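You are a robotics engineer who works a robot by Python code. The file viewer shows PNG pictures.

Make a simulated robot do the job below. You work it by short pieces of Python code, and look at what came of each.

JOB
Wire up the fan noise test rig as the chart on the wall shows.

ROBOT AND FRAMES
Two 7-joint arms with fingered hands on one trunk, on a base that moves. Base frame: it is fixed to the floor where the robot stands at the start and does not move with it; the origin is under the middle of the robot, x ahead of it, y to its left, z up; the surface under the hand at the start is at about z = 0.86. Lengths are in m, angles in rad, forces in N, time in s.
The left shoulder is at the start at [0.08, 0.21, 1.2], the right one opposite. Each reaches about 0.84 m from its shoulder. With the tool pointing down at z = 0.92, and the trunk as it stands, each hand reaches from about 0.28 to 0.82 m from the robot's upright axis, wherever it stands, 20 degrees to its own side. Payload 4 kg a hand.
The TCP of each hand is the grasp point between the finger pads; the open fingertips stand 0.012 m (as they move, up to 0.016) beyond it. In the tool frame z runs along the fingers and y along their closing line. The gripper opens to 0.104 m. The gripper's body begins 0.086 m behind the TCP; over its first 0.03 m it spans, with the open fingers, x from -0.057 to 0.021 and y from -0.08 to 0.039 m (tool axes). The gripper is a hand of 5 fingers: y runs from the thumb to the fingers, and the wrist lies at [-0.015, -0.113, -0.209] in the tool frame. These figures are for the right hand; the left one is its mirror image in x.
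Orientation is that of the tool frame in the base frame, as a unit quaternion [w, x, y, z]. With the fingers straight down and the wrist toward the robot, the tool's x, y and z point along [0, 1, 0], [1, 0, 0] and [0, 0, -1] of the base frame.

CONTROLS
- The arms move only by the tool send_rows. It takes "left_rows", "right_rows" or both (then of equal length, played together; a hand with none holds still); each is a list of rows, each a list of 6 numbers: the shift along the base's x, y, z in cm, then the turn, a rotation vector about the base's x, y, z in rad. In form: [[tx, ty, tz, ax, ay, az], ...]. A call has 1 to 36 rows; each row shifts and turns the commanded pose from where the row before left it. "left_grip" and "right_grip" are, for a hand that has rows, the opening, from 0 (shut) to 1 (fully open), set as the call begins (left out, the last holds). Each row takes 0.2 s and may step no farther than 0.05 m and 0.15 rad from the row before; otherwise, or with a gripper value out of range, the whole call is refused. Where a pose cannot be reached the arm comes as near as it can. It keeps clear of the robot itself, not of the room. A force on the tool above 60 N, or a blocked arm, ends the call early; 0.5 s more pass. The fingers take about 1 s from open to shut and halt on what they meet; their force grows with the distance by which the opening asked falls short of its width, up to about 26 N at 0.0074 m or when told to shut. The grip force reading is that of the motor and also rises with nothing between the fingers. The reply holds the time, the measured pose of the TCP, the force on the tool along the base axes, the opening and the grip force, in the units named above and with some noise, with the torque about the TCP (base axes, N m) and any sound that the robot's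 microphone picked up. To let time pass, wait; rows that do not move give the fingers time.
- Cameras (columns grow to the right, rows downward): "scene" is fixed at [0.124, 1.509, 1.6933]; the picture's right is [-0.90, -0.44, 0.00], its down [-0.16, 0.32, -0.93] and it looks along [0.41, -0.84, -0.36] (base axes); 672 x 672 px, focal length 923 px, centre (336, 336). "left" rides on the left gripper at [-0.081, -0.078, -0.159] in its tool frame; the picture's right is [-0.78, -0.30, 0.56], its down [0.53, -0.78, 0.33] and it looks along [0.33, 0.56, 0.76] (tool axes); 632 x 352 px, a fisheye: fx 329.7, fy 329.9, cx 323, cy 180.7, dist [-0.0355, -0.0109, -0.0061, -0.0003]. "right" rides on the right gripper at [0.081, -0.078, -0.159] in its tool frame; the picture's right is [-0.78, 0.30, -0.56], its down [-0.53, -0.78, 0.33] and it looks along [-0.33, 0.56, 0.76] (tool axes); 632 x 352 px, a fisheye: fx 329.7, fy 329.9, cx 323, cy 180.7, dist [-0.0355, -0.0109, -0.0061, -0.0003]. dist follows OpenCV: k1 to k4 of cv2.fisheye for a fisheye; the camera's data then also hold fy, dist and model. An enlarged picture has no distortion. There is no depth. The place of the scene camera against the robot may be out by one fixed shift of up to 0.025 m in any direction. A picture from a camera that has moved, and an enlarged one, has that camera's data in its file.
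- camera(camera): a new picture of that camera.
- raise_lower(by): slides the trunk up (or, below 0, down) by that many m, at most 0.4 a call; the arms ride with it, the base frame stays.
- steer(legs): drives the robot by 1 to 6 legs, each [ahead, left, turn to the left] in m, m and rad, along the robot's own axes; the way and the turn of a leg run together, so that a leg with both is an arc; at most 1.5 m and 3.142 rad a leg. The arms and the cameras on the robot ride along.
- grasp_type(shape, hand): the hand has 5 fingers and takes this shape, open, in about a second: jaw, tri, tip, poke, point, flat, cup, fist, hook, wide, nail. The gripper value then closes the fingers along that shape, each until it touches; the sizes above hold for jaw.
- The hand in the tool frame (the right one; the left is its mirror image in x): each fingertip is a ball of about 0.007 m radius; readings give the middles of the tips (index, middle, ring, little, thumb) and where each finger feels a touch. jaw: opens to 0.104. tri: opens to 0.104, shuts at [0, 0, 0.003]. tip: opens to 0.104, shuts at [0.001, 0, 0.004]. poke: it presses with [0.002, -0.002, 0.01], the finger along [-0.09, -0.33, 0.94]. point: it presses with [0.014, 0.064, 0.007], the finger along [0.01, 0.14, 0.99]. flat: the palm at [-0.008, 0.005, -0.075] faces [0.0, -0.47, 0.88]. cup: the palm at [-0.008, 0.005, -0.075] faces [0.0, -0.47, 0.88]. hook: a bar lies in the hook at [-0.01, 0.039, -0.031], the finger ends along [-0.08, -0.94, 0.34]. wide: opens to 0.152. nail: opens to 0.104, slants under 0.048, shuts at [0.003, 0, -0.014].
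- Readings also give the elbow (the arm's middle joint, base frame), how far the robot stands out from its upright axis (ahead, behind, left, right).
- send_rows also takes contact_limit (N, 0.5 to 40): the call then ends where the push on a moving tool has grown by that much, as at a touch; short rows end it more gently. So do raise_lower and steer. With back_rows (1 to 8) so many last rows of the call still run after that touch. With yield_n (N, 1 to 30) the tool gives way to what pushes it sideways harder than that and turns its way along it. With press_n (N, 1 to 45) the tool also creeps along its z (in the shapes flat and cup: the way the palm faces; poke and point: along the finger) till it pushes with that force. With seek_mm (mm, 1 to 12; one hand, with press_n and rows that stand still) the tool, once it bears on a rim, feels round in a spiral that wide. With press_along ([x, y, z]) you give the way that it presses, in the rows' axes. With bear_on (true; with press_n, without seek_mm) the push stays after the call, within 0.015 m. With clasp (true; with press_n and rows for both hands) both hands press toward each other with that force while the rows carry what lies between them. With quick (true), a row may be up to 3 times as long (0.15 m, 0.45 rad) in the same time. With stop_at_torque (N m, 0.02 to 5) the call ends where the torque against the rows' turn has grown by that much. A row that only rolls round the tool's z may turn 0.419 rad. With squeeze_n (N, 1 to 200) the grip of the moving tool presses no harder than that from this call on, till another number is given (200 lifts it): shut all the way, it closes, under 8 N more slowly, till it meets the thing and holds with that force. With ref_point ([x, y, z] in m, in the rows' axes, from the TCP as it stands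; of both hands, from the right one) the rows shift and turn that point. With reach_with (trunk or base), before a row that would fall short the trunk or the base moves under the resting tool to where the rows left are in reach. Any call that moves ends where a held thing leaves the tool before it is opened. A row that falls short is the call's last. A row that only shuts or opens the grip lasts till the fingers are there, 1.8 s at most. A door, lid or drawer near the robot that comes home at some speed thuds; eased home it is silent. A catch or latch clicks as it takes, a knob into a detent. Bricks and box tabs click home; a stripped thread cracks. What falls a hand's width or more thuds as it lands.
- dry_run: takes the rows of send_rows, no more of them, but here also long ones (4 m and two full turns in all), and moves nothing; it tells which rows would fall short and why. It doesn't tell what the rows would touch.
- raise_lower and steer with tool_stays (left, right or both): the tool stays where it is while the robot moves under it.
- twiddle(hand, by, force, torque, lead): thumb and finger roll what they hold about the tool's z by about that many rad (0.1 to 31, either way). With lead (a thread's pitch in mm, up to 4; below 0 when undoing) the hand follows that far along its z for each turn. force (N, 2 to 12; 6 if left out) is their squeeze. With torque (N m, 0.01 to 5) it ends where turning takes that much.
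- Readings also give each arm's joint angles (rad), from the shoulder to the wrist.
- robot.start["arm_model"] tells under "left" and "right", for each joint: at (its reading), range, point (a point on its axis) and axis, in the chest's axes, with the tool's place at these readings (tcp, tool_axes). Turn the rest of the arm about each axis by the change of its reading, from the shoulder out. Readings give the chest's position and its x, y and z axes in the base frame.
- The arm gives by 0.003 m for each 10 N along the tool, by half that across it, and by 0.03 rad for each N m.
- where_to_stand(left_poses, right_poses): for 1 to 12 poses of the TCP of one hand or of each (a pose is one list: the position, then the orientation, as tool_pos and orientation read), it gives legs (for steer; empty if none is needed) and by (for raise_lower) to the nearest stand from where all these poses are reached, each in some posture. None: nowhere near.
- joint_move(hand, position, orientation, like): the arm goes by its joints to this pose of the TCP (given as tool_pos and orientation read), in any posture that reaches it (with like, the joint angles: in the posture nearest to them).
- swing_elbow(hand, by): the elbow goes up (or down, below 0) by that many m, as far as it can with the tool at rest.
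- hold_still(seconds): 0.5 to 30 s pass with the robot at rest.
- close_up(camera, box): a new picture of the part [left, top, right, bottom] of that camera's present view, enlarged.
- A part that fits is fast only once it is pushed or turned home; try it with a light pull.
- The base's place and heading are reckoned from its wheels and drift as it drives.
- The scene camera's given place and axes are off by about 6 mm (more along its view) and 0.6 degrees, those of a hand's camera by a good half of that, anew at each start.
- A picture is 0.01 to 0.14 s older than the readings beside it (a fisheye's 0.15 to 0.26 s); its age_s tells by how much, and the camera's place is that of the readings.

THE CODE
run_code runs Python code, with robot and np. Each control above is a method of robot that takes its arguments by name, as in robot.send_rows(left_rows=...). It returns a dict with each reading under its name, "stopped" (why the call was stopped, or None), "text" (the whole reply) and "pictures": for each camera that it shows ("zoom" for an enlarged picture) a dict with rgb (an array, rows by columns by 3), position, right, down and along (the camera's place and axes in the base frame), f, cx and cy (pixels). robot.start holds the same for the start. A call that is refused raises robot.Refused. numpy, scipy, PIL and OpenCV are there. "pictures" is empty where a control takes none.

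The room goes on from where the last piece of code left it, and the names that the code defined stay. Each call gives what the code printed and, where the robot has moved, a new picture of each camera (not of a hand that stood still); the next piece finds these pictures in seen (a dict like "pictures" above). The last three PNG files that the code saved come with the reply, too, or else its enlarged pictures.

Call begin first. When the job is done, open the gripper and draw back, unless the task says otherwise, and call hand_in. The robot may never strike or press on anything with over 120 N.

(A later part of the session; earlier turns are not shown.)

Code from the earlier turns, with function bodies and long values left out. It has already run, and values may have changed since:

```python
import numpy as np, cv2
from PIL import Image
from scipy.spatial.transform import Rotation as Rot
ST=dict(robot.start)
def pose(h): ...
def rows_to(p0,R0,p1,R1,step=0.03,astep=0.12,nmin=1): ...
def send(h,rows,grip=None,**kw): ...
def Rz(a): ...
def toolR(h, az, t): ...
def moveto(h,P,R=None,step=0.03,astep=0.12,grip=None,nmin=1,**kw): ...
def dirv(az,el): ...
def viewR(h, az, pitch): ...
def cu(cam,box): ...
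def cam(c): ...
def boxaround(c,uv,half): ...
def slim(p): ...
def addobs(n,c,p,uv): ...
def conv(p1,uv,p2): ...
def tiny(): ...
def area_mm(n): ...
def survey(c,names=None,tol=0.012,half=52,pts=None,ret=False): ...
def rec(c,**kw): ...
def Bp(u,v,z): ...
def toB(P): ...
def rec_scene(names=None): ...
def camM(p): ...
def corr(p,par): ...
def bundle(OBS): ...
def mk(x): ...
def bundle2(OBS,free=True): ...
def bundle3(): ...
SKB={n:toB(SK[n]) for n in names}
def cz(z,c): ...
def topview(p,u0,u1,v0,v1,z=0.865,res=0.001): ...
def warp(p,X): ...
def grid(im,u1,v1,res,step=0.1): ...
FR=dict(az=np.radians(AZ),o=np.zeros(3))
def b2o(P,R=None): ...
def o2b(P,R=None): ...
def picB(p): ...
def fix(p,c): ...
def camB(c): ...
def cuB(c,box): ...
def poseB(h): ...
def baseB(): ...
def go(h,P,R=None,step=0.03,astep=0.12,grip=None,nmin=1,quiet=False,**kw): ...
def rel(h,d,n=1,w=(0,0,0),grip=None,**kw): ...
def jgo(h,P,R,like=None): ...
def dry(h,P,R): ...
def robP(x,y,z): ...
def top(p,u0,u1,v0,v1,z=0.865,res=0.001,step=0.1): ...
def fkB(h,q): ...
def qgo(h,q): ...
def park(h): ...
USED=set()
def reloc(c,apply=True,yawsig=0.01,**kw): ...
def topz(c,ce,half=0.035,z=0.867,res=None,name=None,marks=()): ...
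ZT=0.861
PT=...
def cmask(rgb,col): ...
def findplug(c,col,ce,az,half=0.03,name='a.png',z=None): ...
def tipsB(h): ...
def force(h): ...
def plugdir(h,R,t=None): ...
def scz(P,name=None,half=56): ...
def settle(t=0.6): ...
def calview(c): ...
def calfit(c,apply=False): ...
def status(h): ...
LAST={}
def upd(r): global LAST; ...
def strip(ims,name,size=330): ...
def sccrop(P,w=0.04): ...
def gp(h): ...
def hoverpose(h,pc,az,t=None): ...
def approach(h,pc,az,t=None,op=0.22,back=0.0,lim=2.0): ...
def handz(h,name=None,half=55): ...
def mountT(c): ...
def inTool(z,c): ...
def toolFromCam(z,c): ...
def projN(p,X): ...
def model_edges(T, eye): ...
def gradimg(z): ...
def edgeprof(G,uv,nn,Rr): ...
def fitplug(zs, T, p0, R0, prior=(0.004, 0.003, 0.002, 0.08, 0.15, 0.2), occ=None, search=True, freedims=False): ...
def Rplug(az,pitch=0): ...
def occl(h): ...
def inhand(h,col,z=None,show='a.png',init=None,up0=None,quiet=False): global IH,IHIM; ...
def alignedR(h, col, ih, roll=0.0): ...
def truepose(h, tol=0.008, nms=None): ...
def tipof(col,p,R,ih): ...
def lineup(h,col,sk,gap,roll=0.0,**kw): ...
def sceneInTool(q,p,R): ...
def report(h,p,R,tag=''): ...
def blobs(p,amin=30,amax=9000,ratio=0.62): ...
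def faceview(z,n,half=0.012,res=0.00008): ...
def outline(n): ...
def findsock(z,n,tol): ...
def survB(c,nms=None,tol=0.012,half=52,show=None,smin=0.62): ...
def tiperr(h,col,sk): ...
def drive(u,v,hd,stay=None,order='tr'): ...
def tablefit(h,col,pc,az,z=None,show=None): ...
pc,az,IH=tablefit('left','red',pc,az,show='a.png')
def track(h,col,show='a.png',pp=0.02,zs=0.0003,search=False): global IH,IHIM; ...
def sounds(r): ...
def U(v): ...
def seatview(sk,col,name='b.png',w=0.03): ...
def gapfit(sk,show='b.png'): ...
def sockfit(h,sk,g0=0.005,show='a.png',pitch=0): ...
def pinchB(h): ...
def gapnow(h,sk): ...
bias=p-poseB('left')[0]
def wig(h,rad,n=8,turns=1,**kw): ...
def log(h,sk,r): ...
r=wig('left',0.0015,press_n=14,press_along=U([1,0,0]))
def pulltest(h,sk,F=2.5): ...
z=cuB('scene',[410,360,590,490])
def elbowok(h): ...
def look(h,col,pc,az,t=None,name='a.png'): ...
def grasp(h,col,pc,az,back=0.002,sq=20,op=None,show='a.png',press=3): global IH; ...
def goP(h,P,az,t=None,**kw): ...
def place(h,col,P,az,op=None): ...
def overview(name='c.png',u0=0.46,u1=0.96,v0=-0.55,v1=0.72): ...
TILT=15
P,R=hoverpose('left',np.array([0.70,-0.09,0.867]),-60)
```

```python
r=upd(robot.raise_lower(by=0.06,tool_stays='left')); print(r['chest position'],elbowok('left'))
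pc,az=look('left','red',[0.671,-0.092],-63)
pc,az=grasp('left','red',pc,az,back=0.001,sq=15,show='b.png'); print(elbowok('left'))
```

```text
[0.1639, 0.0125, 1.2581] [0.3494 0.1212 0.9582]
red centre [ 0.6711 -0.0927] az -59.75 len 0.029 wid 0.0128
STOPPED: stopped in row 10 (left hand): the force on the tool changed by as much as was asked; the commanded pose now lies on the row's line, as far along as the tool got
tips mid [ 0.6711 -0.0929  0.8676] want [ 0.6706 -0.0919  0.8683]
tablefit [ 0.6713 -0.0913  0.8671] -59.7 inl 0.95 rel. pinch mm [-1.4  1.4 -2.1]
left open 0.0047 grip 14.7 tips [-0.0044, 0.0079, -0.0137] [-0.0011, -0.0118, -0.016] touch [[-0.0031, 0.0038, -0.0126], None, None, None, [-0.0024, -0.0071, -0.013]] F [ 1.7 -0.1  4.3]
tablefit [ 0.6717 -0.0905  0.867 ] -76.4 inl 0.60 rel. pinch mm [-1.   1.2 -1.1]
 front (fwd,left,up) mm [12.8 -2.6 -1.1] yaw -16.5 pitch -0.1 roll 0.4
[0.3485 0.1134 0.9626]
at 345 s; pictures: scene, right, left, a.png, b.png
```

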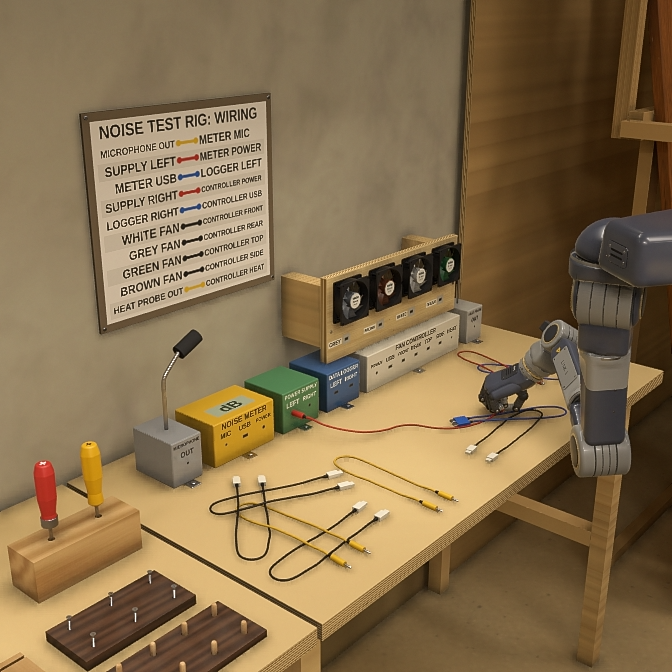

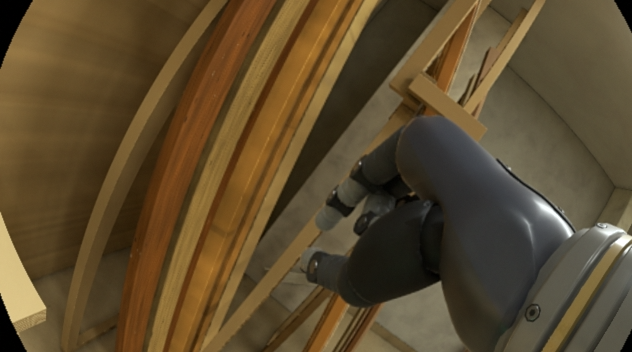

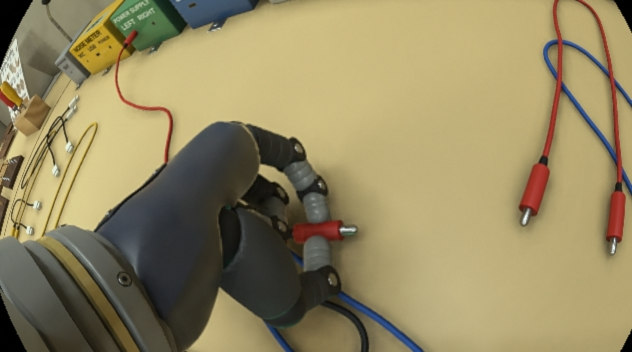

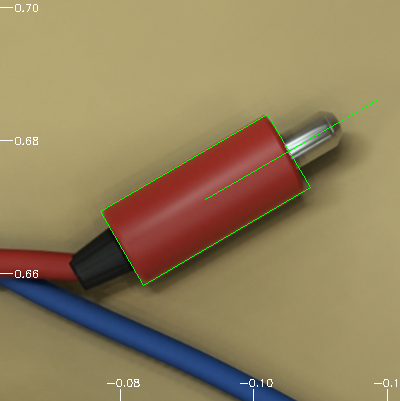

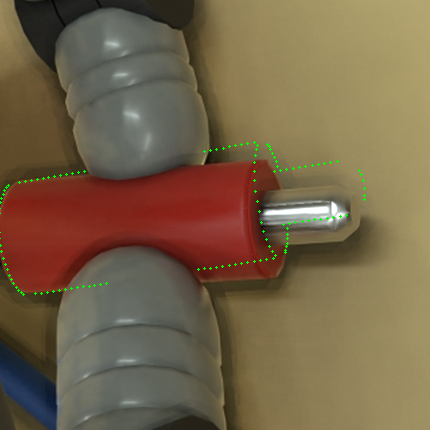

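```python
rel('left',[0,0,0.001],n=4,grip=0.22); rel('left',[0,0,0.012],n=2); settle(0.5)
pc,az=findplug('left','red',pc,-72)
pc,az=grasp('left','red',pc,az,back=-0.001,sq=6,show='b.png')
```

```text
red centre [ 0.6708 -0.0892] az -64.0 len 0.0304 wid 0.0129
STOPPED: stopped in row 10 (left hand): the force on the tool changed by as much as was asked; the commanded pose now lies on the row's line, as far along as the tool got
tips mid [ 0.6721 -0.0918  0.8677] want [ 0.6712 -0.0901  0.8683]
tablefit [ 0.6715 -0.0889  0.8671] -63.6 inl 0.94 rel. pinch mm [-1.7  0.1 -2.3]
left open 0.006 grip 5.6 tips [-0.004, 0.0088, -0.0137] [-0.0033, -0.0132, -0.015] touch [[-0.0027, 0.005, -0.0128], None, None, None, [-0.003, -0.0077, -0.0127]] F [-1.2 -0.4  3.4]
tablefit [ 0.6706 -0.0906  0.867 ] -70.1 inl 0.87 rel. pinch mm [-1.8 -0.3 -0.6]
 front (fwd,left,up) mm [12.1 -1.6 -0.7] yaw -6.3 pitch -0.5 roll -0.1
at 359 s; pictures: scene, left, a.png, b.png
```

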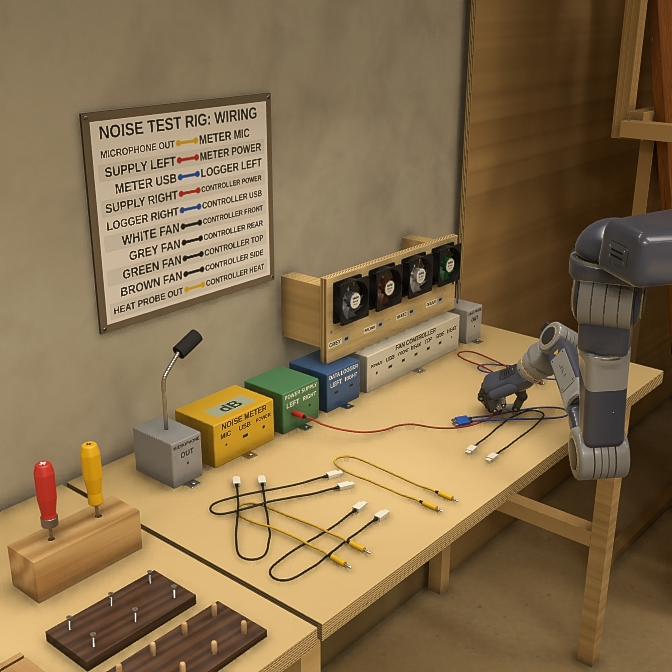

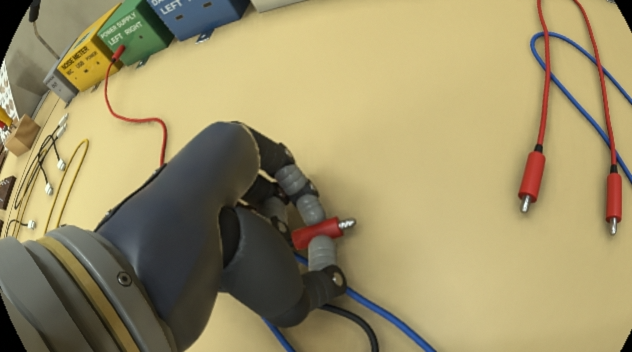

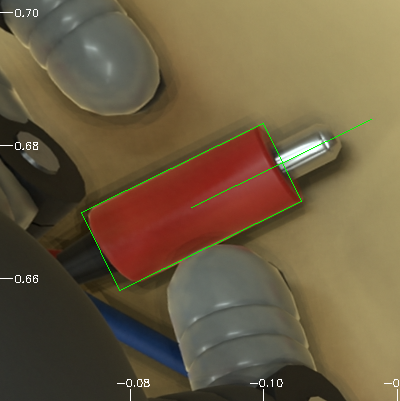

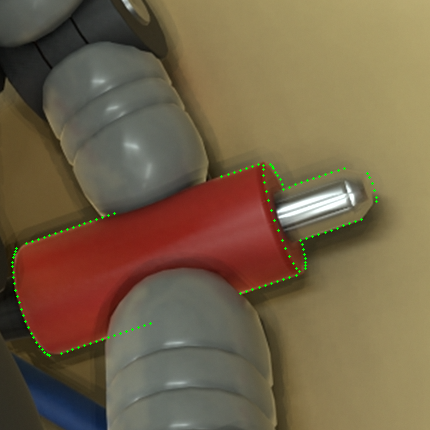

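```python
rel('left',[0,0,0.024],n=3); ims=[]
for P,a in [([0.73,-0.02,0.93],-40),([0.77,0.10,0.94],-15),([0.80,0.22,0.93],0)]:
    r=goP('left',P,a,step=0.02); print(r['left_opening'],r['left_grip_force'],sounds(r)); ims.append(cuB('scene',[380,350,540,510]))
    if r['stopped']: break
strip(ims,'a.png',400)
```

```text
0.0058 2.7 []
0.0058 3.1 []
0.0058 3.1 []
at 366 s; pictures: scene, left, a.png
```

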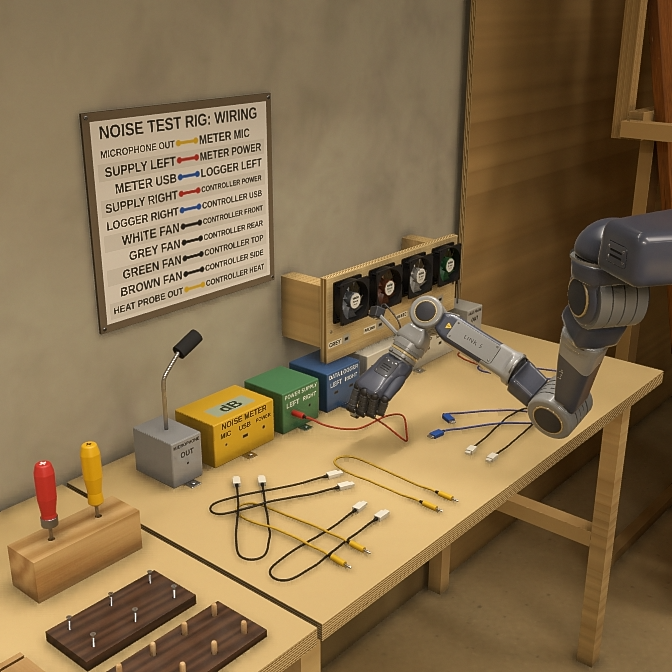

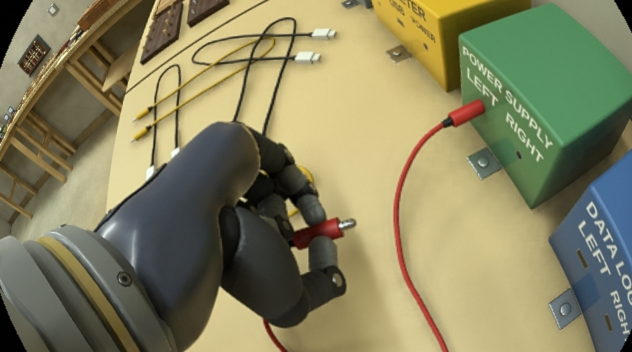

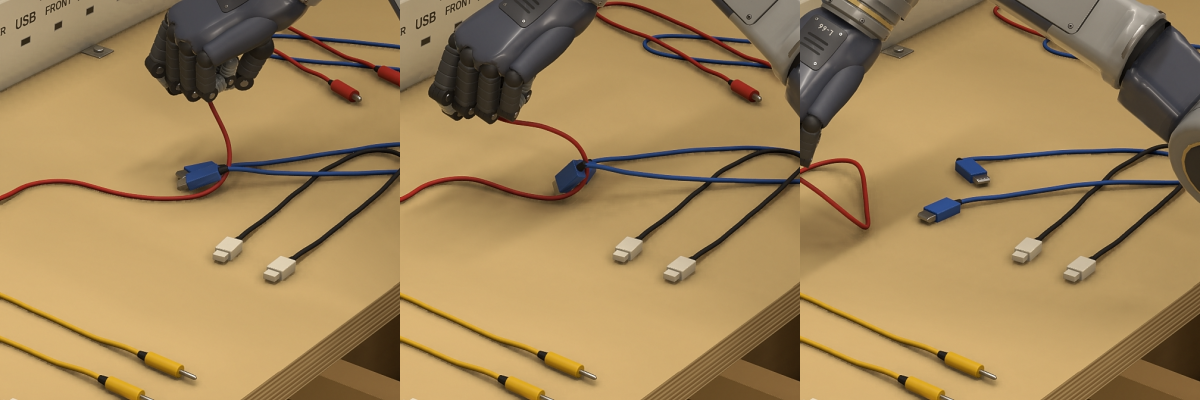

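```python
def tomouth(h,col,sk,gap=0.07,roll=0.0,lim=2.5,dz=0.0,lift=True):
    global bias
    if lift: rel(h,[0,0,0.016],n=2)
    lineup(h,col,sk,gap,roll=roll,step=0.015); settle(0.5); track(h,col,search=True,show=None)
    Rn=alignedR(h,col,IH,roll); ang=np.linalg.norm(Rot.from_matrix(Rn@poseB(h)[1].T).as_rotvec())
    if ang>0.035: lineup(h,col,sk,gap,roll=roll); settle(0.5); track(h,col,search=True,show=None)
    p,R=truepose(h); bias=p-poseB(h)[0]; e=tipof(col,p,R,IH)-SKB[sk]; print('tip-socket mm',(e*1000).round(1),'axis',(R@IH[1][:,0]).round(3),'open',ST[h+'_opening'])
    rel(h,[-0.004-e[0],-e[1],-e[2]+dz],n=5)
    r=rel(h,[0.009,0,0],n=9,contact_limit=lim); print('at mouth',(tiperr(h,col,sk)+bias*1000).round(1),force(h).round(1),sounds(r))
    return r
def home(h,col,sk,F=14,sq=20,rad=0.0015,tries=3,first=6):
    snapped=False; kw=dict(press_along=U([1,0,0]))
    def lg(r):
        print('depth',(tiperr(h,col,sk)+bias*1000).round(1),'F',force(h).round(1),'op',r[h+'_opening'],'g',r[h+'_grip_force'],sounds(r),r['stopped'] or ''); return any('snap' in s or 'click' in s for s in sounds(r))
    if first:
        r=wig(h,0.001,n=6,press_n=first,grip=0.0,squeeze_n=sq,**kw); snapped|=lg(r)
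    for k in range(tries):
        if snapped: break
        r=wig(h,rad,press_n=F,grip=0.0,squeeze_n=sq,**kw); snapped|=lg(r)
    return snapped
r=goP('left',[0.85,0.356,0.92],0,step=0.02)
pc,az=place('left','red',[0.85,0.356],0); rel('left',[0,0,0.012],n=2)
pc,az=grasp('left','red',pc,az,back=0.003,sq=7,show=None)
tomouth('left','red','mPOW'); Image.fromarray(IHIM).save('a.png'); handz('left','b.png',70);
```

```text
STOPPED: stopped in row 7 (left hand): the force on the tool changed by as much as was asked; the commanded pose now lies on the row's line, as far along as the tool got
tablefit [0.8472 0.3603 0.8673] -3.0 inl 0.83 rel. pinch mm [-1.9  2.6 -2.1]
STOPPED: stopped in row 10 (left hand): the force on the tool changed by as much as was asked; the commanded pose now lies on the row's line, as far along as the tool got
tips mid [0.8448 0.3583 0.8686] want [0.8442 0.3605 0.8683]
tablefit [0.8477 0.3608 0.8672] -3.1 inl 0.80 rel. pinch mm [ 2.   1.1 -1.8]
left open 0.0074 grip 7.0 tips [-0.0044, 0.0094, -0.0144] [-0.0026, -0.013, -0.0155] touch [[-0.0022, 0.007, -0.0122], None, None, None, [-0.0033, -0.0071, -0.0146]] F [-1.7 -1.1  2.1]
tablefit [0.8482 0.3595 0.8671] -4.7 inl 0.94 rel. pinch mm [ 1.9  0.8 -1.1]
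 front (fwd,left,up) mm [15.9  0.4 -1.1] yaw -1.5 pitch 0.1 roll -0.1
track inl 0.95 front (fwd,left,up) mm [15.8  0.7 -1.7] yaw -1.3 pitch 2.9 roll -0.1
track inl 0.85 front (fwd,left,up) mm [15.8  0.7 -1.7] yaw -1.3 pitch 2.9 roll -0.1
truepose ['mMIC', 'mUSB', 'mPOW'] shift mm [-0.6  0.1 -1. ] vs tcp reading [ 0.5  1.  -0.7] maxres 0.19
tip-socket mm [-69.    0.2   0.3] axis [1.    0.002 0.004] open 0.007
STOPPED: stopped in row 9 (left hand): the force on the tool changed by as much as was asked; the commanded pose now lies on the row's line, as far along as the tool got
at mouth [ 3.2  2.8 -0.8] [-1.3  1.1  0.1] []
at 392 s; pictures: scene, left, a.png, b.png
```

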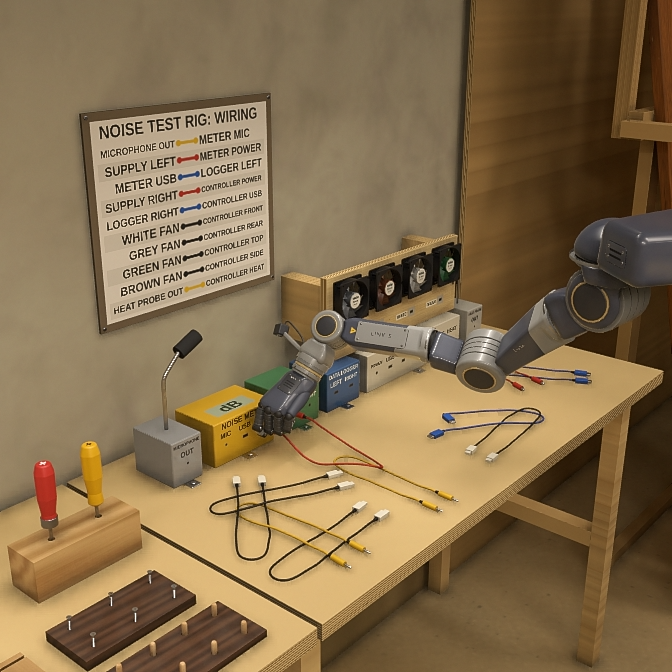

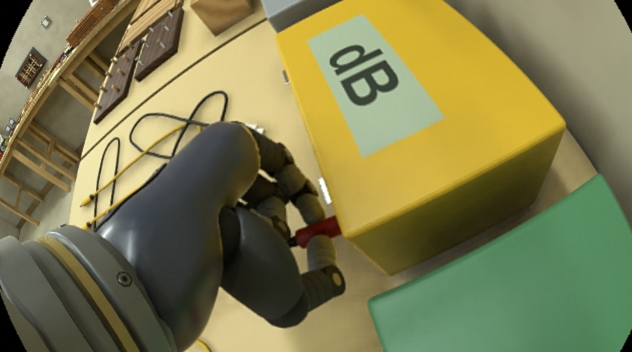

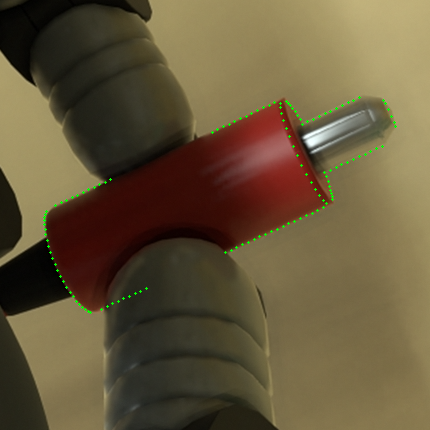

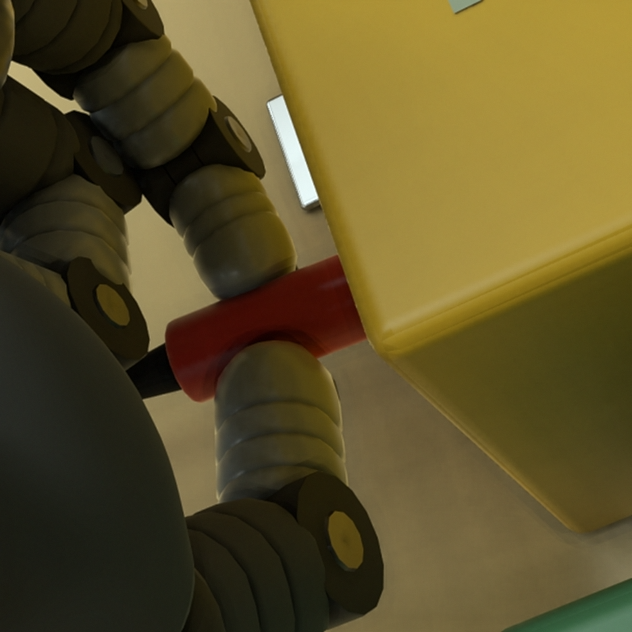

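```python
def finish(h,col,sk,show='a.png',pull=True):
    if pull: pulltest(h,sk)
    rel(h,[0.0008,0,0],n=4,grip=(PT[col]['w']+0.008)/0.104); rel(h,[-0.012,0,0.028],n=3); rel(h,[-0.05,0,0.025],n=3); settle(0.5); g=gapfit(sk,show=show); USED.add(sk); return g
ok=home('left','red','mPOW')
if ok: finish('left','red','mPOW')
else: handz('left','b.png',70); seatview('mPOW','red','c.png')
```

```text
depth [ 4.6  0.7 -1.6] F [-5.9 -1.1 -0.6] op 0.0056 g 19.8 [] 
depth [12.8  2.5 -1.7] F [-10.5  -0.7   0. ] op 0.0055 g 19.7 ['heard: snap'] 
pull [-17.5   1.8   0.4] [ 1.8 -0.3 -0.3] []
mPOW gap mm 0.6 score 2.9
at 404 s; pictures: scene, left, a.png
```

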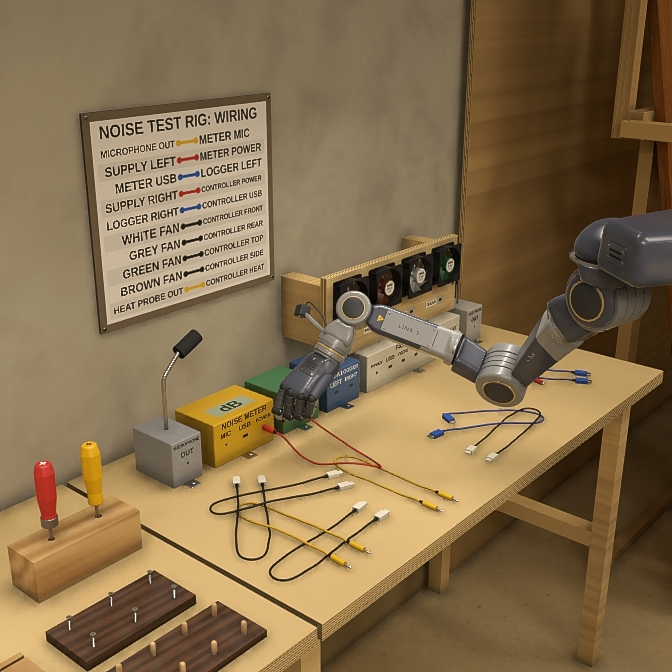

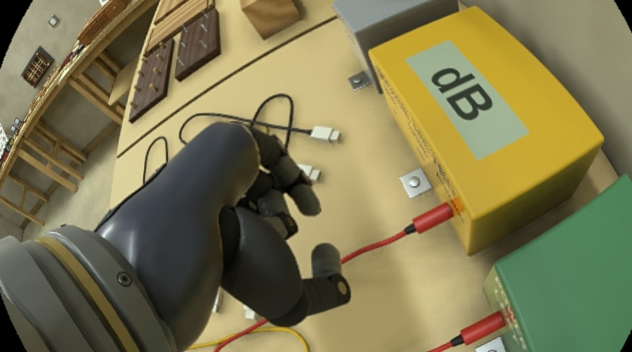

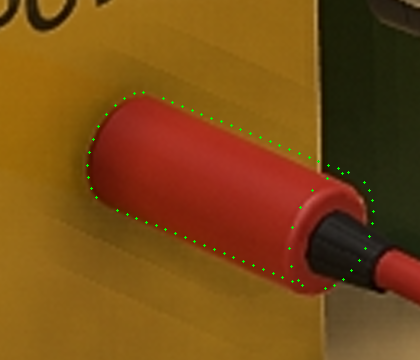

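```python
goP('left',[0.62,0.42,1.05],-20,t=25); settle()
overview('c.png')
L=camB('left'); Image.fromarray(top(L,0.48,0.96,0.1,0.72,res=0.0009,step=0.1)).save('a.png')
print(baseB())
```

```text
[  0.1609   0.0381 -35.2087]
at 407 s; pictures: scene, left, c.png, a.png
```

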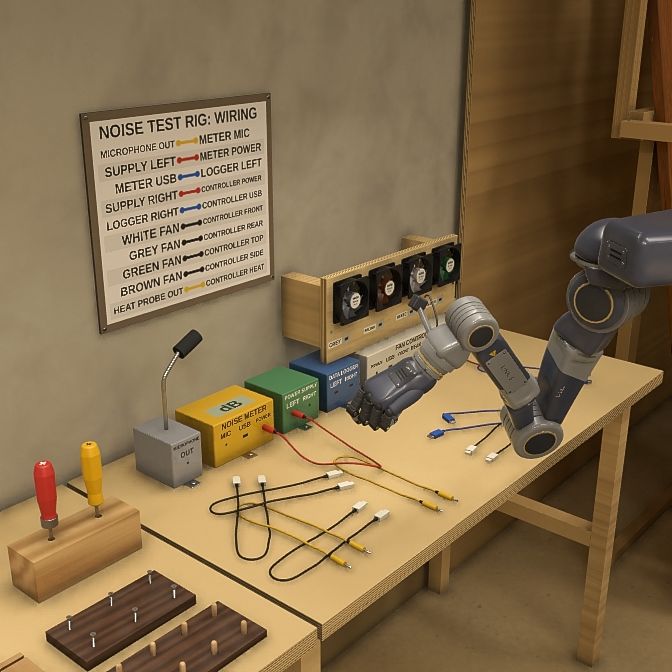

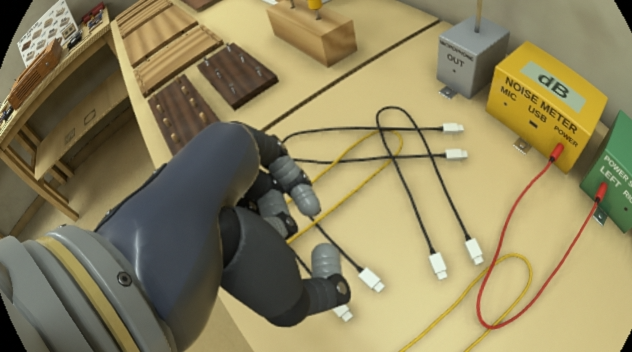

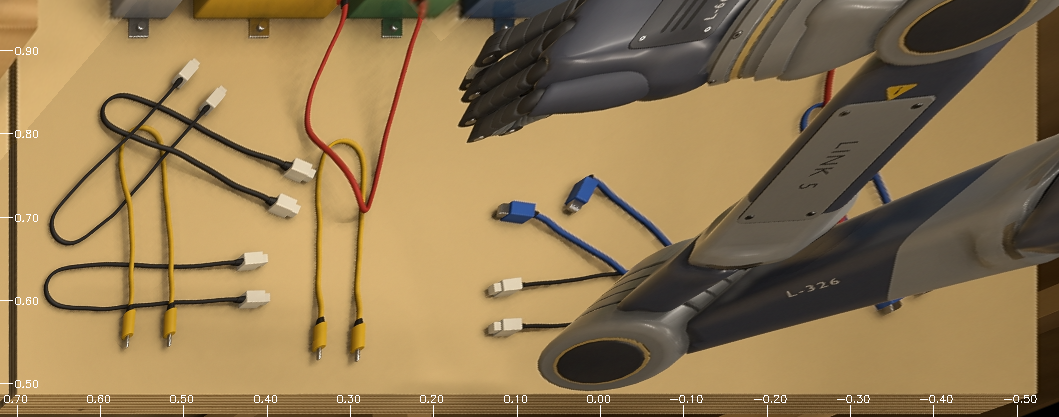

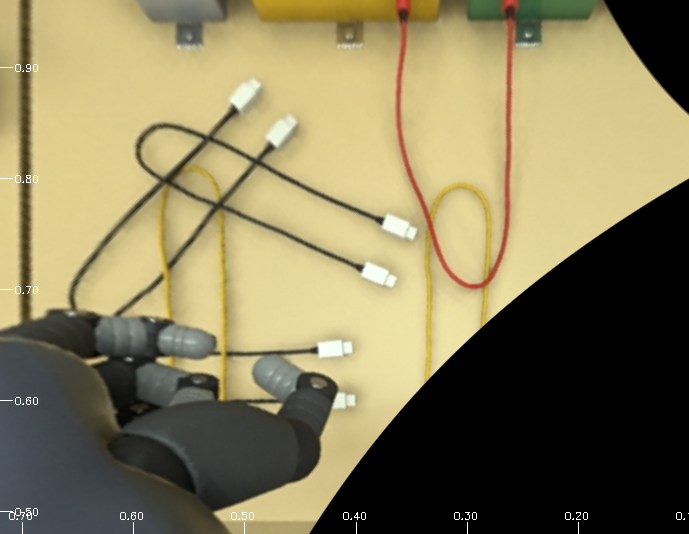

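```python
print(poseB('right')[0],ST['right_joint angles'])
for q in [[0.0,0.05,0.0,0.5,0,-0.3,0],[0.0,0.05,0.0,0.9,0,-0.8,0]]:
    p,R,pts=fkB('right',q); b=baseB(); print(q,p,Rz(-np.radians(b[2]))@(p-[b[0],b[1],0]),pts[3],pts[5]); print(dry('right',p,R))
```

```text
[ 0.3036 -0.5497  1.163 ] [-0.124, 0.391, 0.707, 2.292, -0.002, -1.213, -0.246]
[0.0, 0.05, 0.0, 0.5, 0, -0.3, 0] [ 0.2682 -0.2643  0.4777] [ 0.262  -0.1852  0.4777] [ 0.0972 -0.1622  0.9595] [ 0.2396 -0.2626  0.7145]
every row is in reach
right fingertips at the last pose, as now bent (base frame): [[0.203, -0.33, 0.469], [0.198, -0.34, 0.523], [0.186, -0.35, 0.531], [0.179, -0.359, 0.538], [0.186, -0.312, 0.481]]
[0.0, 0.05, 0.0, 0.9, 0, -0.8, 0] [ 0.3155 -0.2978  0.5636] [ 0.3199 -0.1853  0.5636] [ 0.0972 -0.1622  0.9595] [ 0.3062 -0.3098  0.8016]
every row is in reach
right fingertips at the last pose, as now bent (base frame): [[0.239, -0.374, 0.555], [0.238, -0.388, 0.607], [0.226, -0.399, 0.616], [0.219, -0.408, 0.623], [0.223, -0.357, 0.568]]
at 407 s; pictures: scene
```

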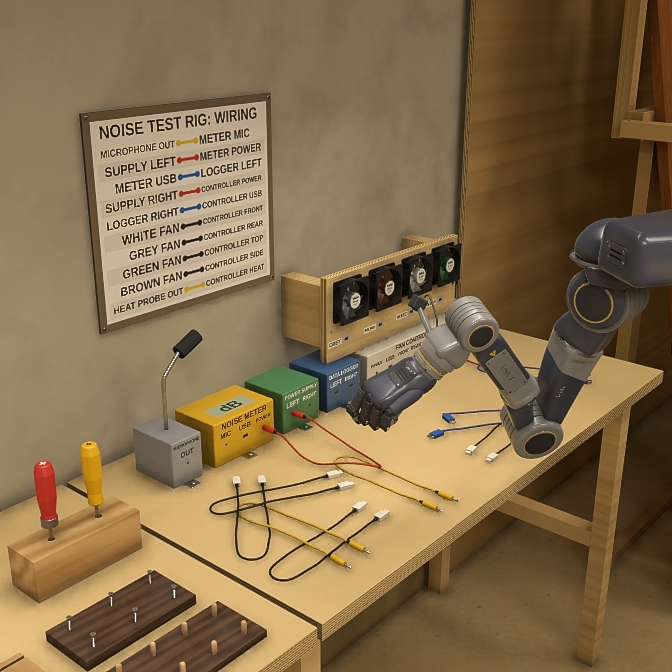

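```python
p,R,pts=fkB('right',[0.3,0.05,0.0,0.6,0,-0.4,0]); print(p)
r=go('right',p+[0,0,0.02],R); print(r['stands out'],r['right_joint angles'],o2b(r['right_elbow']),force('right'))
r=drive(0.16,-0.10,-35); print(r['stands out'],poseB('left')[0])
goP('left',[0.76,-0.10,0.97],-10,t=30); settle(); reloc('left',tol=0.02); 
TILT=8
pc,az=look('left','red',[0.70,-0.2145],-23); print(ST['left_joint angles'])
```

```text
[ 0.2459 -0.3277  0.4963]
[0.353, 0.272, 0.634, 0.326] [-0.307, -0.035, 0.552, 0.766, 0.021, -0.492, 0.042] [ 0.0796 -0.1637  0.9578] [ 0.3906 -0.7262 -1.1   ]
base [  0.1591  -0.0963 -35.5525] None
[0.353, 0.274, 0.633, 0.326] [0.6198 0.2795 1.0345]
reloc ['lL', 'lR', 'cPOW', 'cUSB', 'cFRONT', 'cREAR', 'cTOP', 'cSIDE', 'cHEAT', 'BROWN'] du,dv mm [-0.1 -2.1] yaw deg -0.02 dz 1.4 maxres mm 0.7
red centre [ 0.7014 -0.2121] az -23.25 len 0.0292 wid 0.0131
[-0.656, 0.586, 0.476, 1.372, -0.974, -1.953, 1.74]
at 422 s; pictures: scene, right, left, a.png
```

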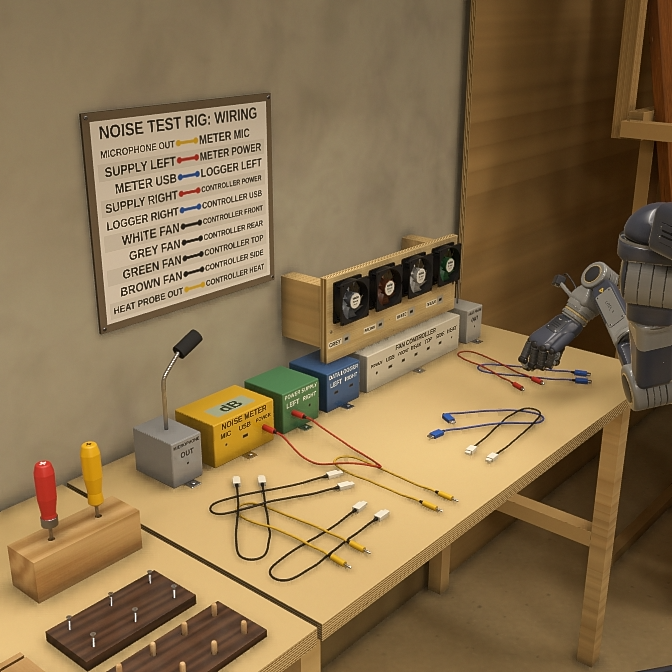

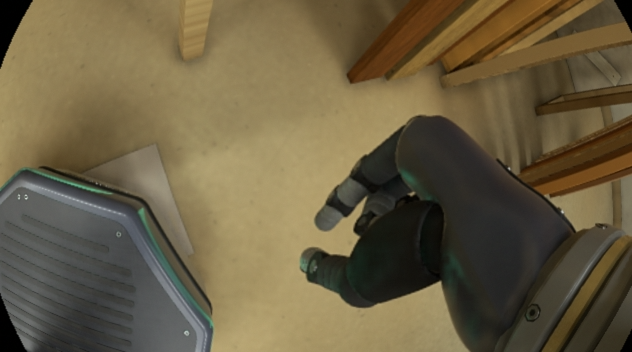

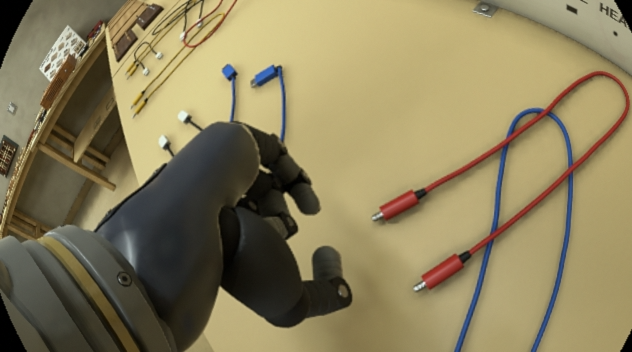

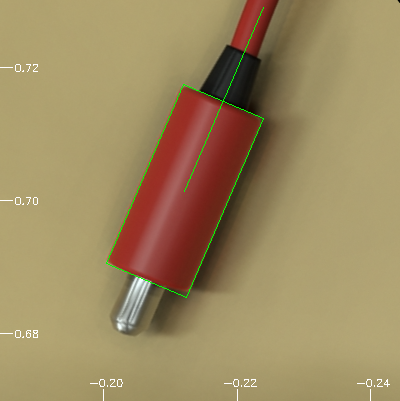

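```python
def grasp(h,col,pc,az,back=0.002,sq=6,op=None,show='a.png',press=3,rev=False,fix=True):
    # az: the plug's own direction
    global IH
    op=op or (PT[col]['w']+0.010)/0.104; haz=az+(180 if rev else 0); bk=-back if rev else back
    approach(h,pc,haz,op=op,back=bk); elbowok(h)
    c2,a2,_=tablefit(h,col,pc,az)
    rel(h,[0,0,0],n=3,press_n=press,press_along=[0,0,-1])
    r=rel(h,[0,0,0],n=9,grip=0.0,squeeze_n=sq,press_n=press,press_along=[0,0,-1]); settle(0.5); status(h)
    c2,a2,IH=tablefit(h,col,c2,a2,show=show); report(h,*IH); return c2,a2
def place(h,col,P,haz,op=None,rev=False):
    goP(h,[P[0],P[1],0.880],haz,step=0.015)
    r=rel(h,[0,0,-0.016],n=8,contact_limit=1.5)
    rel(h,[0,0,0],n=4,grip=op or (PT[col]['w']+0.010)/0.104); settle(0.5)
    return tablefit(h,col,pinchB(h),haz+(180 if rev else 0))[:2]
def dryP(h,wps,t=None):
    p0,R0=pose(h); rows=[]
    for P,az in wps:
        R=toolR(h,az,TILT if t is None else t); p1,R1=b2o(np.array(P,float)-R@gp(h),R); rows+=rows_to(p0,R0,p1,R1,step=0.12,astep=0.3); p0,R0=p1,R1
    print(len(rows),robot.dry_run(**{h+'_rows':rows})['text'].split('\n')[0])
_send=send
def send(h,rows,grip=None,**kw):
    for i in range(0,len(rows),36):
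        a={h+'_rows':rows[i:i+36]}
        if grip is not None: a[h+'_grip']=float(grip)
        r=upd(robot.send_rows(**a,**kw))
        if r['stopped']:
            if 'as much as was asked' not in r['stopped']: print('STOPPED:',r['stopped'])
            break
    return r
WP=[([0.74,-0.12,0.91],-60),([0.78,0.0,0.91],-110),([0.80,0.13,0.90],-160),([0.80,0.13,0.868],-160)]
dryP('left',[([0.70,-0.212,0.868],-23)]+WP)
pc,az=grasp('left','red',pc,az+180,back=0.0,rev=True)
```

```text
11 every row is in reach
tips mid [ 0.7006 -0.2132  0.8668] want [ 0.7014 -0.2121  0.8683]
tablefit [ 0.7012 -0.211   0.8672] 156.7 inl 0.96 rel. pinch mm [ 1.4 -0.8 -1.9]
left open 0.0075 grip 5.9 tips [-0.0043, 0.0083, -0.0141] [-0.0027, -0.0131, -0.0159] touch [[-0.0032, 0.0055, -0.0121], None, None, None, [-0.0025, -0.0069, -0.0134]] F [-0.7 -0.7  4.4]
tablefit [ 0.7019 -0.2118  0.8671] 153.9 inl 0.92 rel. pinch mm [ 1.8 -0.7 -0.7]
 front (fwd,left,up) mm [-15.8   1.5  -0.7] yaw 177.1 pitch -0.1 roll 0.2
at 431 s; pictures: scene, left, a.png
```

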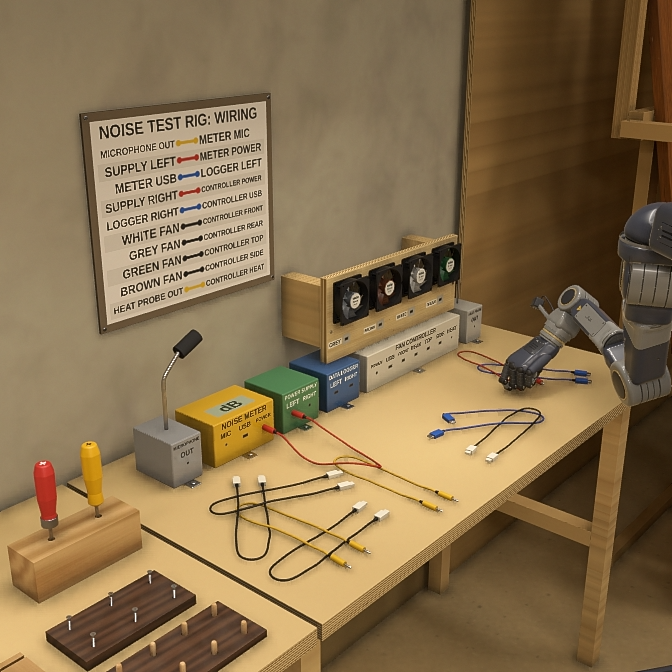

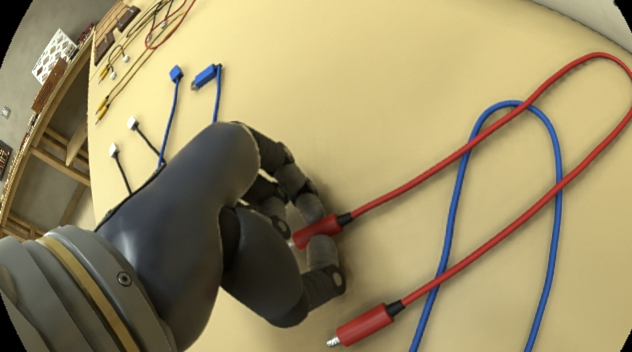

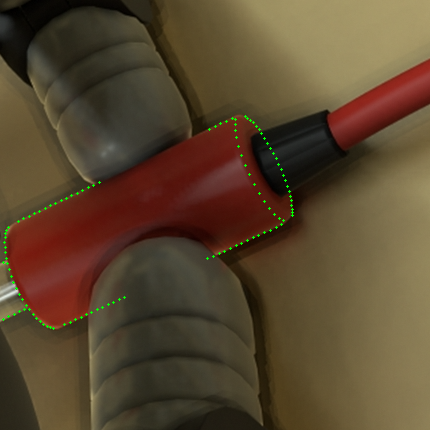

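```python
def carry(h,wps,step=0.02,lift=True):
    if lift: rel(h,[0,0,0.024],n=3)
    for P,a in wps:
        r=goP(h,P,a,step=step)
        if r['stopped'] or r[h+'_opening']<0.002: print('carry problem',r[h+'_opening'],sounds(r)); return False
        if sounds(r): print(sounds(r))
    print('carried, opening',r[h+'_opening']); return True
if carry('left',WP[:3]):
    pc,az=place('left','red',[0.80,0.13],-160,rev=True); rel('left',[0,0,0.05],n=3); print(ST['left_joint angles'])
```

```text
carried, opening 0.0055
tablefit [0.8004 0.1299 0.8671] 36.9 inl 0.51 rel. pinch mm [ 1.2 -0.4 -1.6]
[0.871, 0.934, 0.452, 0.754, 0.26, -1.868, -1.613]
at 446 s; pictures: scene, left, 859_zoom.png
```

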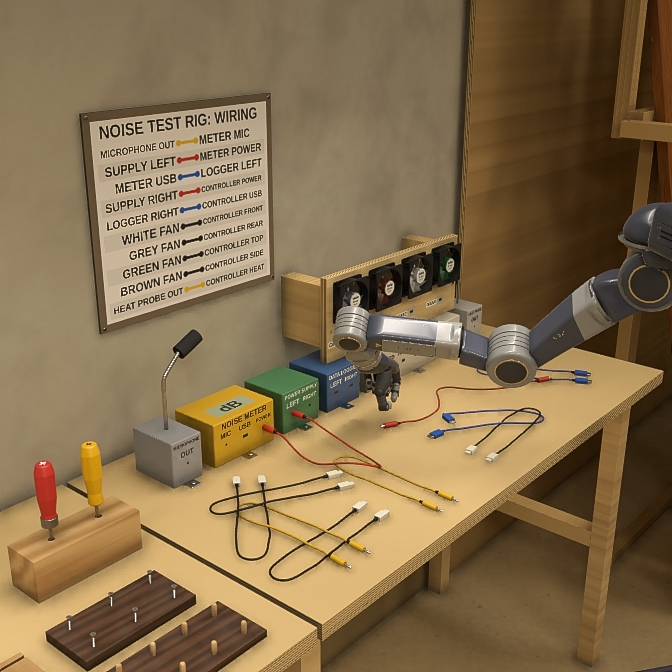

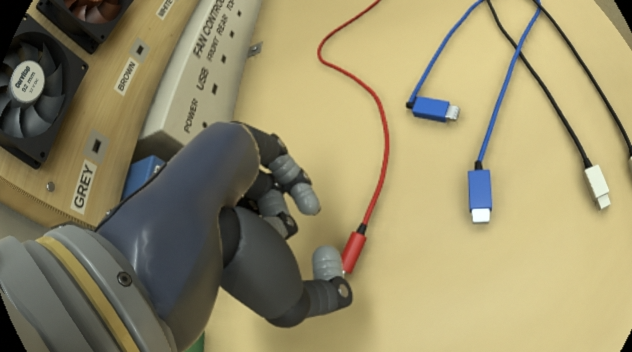

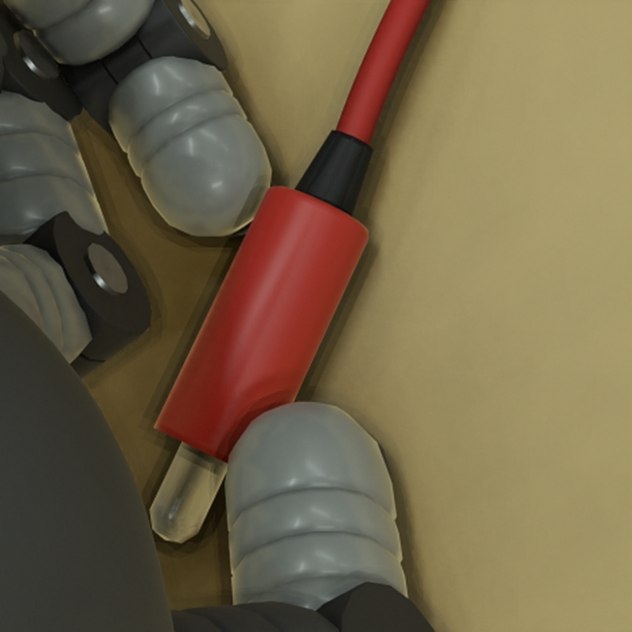

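```python
TILT=18
dryP('left',[([0.76,0.13,0.95],-80),([0.76,0.12,0.95],0),([0.80,0.13,0.93],55),([0.80,0.13,0.868],55)])
goP('left',[0.76,0.13,0.95],-80); goP('left',[0.76,0.12,0.95],0)
pc,az=look('left','red',[0.80,0.13],55); print(ST['left_joint angles'])
dryP('left',[([pc[0],pc[1],0.868],az),([0.78,0.2,0.90],10),([0.925,0.2214,0.90],0)])
```

```text
15 every row is in reach
red centre [0.7997 0.1315] az 63.5 len 0.0295 wid 0.0129
[0.133, 0.99, 0.873, 0.803, -1.363, -1.878, 2.424]
7 every row is in reach
at 455 s; pictures: scene, left, a.png
```

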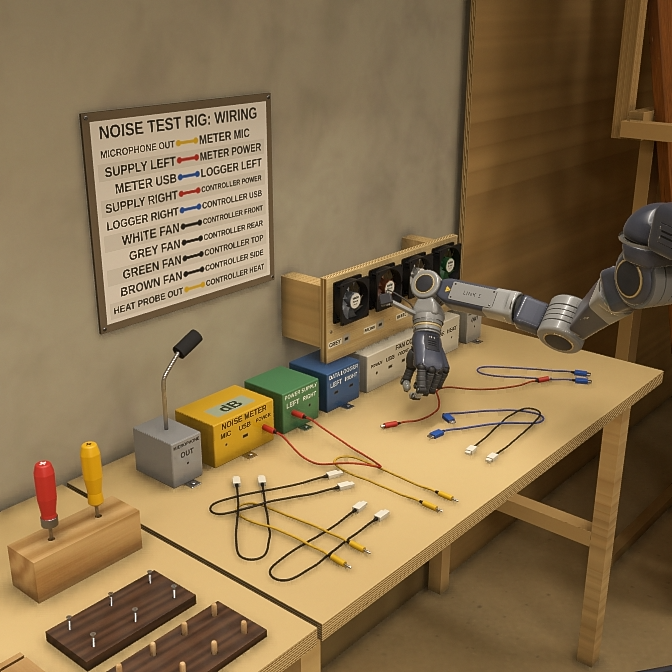

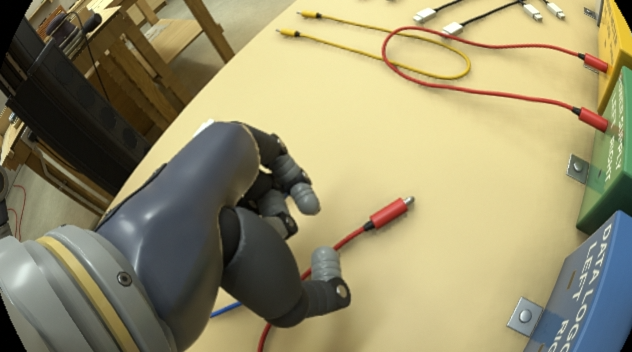

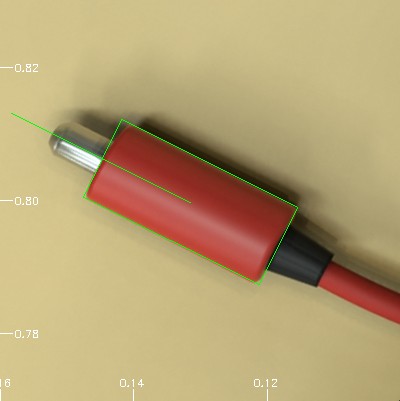

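```python
TILT=22
pc,az=grasp('left','red',pc,az,back=0.003,sq=7,show=None)
if carry('left',[([0.79,0.21,0.90],5)]):
    tomouth('left','red','sR',lift=False); Image.fromarray(IHIM).save('a.png'); handz('left','b.png',70)
```

```text
tips mid [0.7999 0.1287 0.8687] want [0.7984 0.1288 0.8683]
tablefit [0.7961 0.1301 0.8673] 68.2 inl 0.92 rel. pinch mm [ 1.   3.2 -2.3]
left open 0.0067 grip 6.7 tips [-0.0045, 0.009, -0.0135] [-0.0032, -0.0136, -0.0157] touch [[-0.0028, 0.0057, -0.0118], None, None, None, [-0.0021, -0.0063, -0.0134]] F [-0.4 -0.   3.3]
tablefit [0.8002 0.1287 0.8672] 67.5 inl 0.94 rel. pinch mm [ 1.5  0.6 -1.6]
 front (fwd,left,up) mm [15.4  1.6 -1.6] yaw 3.8 pitch 0.0 roll 0.0
carried, opening 0.0063
track inl 0.89 front (fwd,left,up) mm [15.9  1.4 -2. ] yaw 6.2 pitch 1.2 roll 0.0
track inl 0.92 front (fwd,left,up) mm [15.9  1.4 -2. ] yaw 6.2 pitch 1.2 roll 0.0
truepose ['mUSB', 'sR', 'lL', 'lR'] shift mm [-0.5  0.  -3.2] vs tcp reading [ 0.4 -1.3 -1.8] maxres 0.24
tip-socket mm [-70.2  -2.9  -1. ] axis [ 1.    -0.001  0.004] open 0.0063
at mouth [ 4.8  1.  -0.6] [-2.6  1.1  0.2] []
at 474 s; pictures: scene, left, a.png, b.png
```

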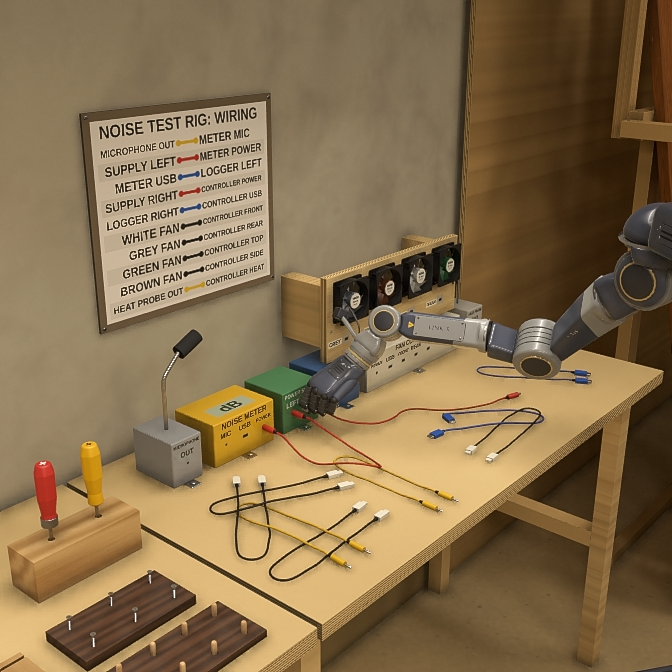

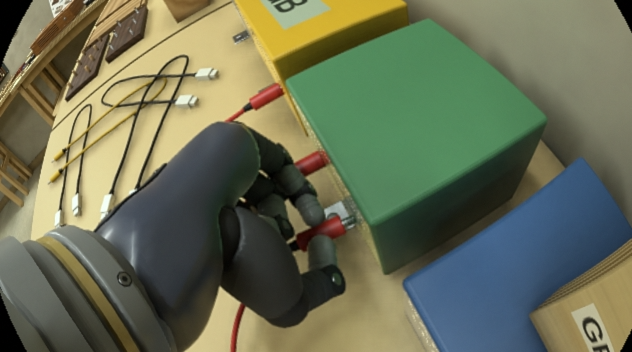

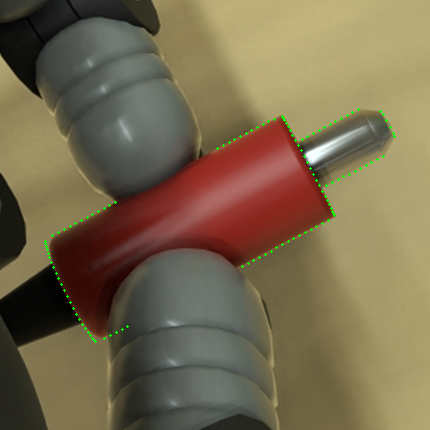

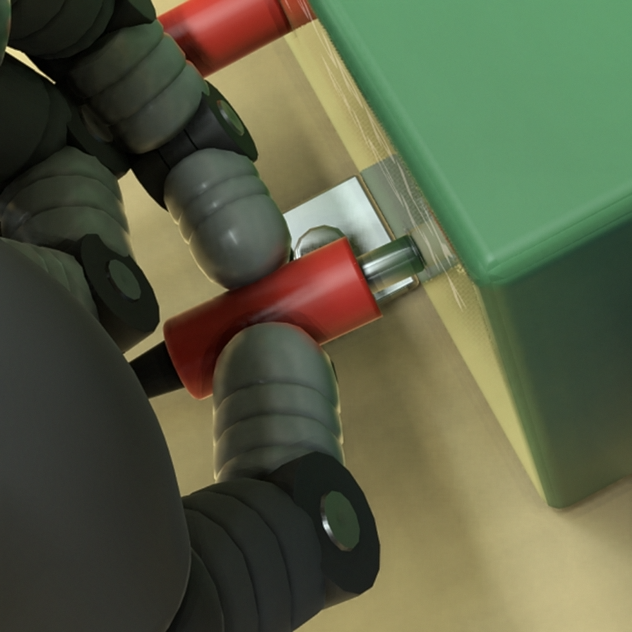

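```python
print(ST['left_joint angles'])
ok=home('left','red','sR')
if ok: finish('left','red','sR')
else: handz('left','b.png',70); seatview('sR','red','c.png')
```

```text
[0.494, 0.873, 0.716, 0.848, -1.018, -1.016, 1.332]
depth [ 6.4  3.  -0.2] F [-5.8  0.7 -0.6] op 0.0048 g 20.2 [] 
depth [ 9.9  2.7 -2. ] F [-14.   -0.6  -0.1] op 0.0045 g 19.5 [] 
depth [10.4  2.6 -2. ] F [-13.3  -1.1  -1.7] op 0.0045 g 19.9 [] 
depth [ 9.9  2.3 -3. ] F [-14.3  -0.2  -0.1] op 0.0048 g 20.4 []
at 483 s; pictures: scene, left, b.png, c.png
```

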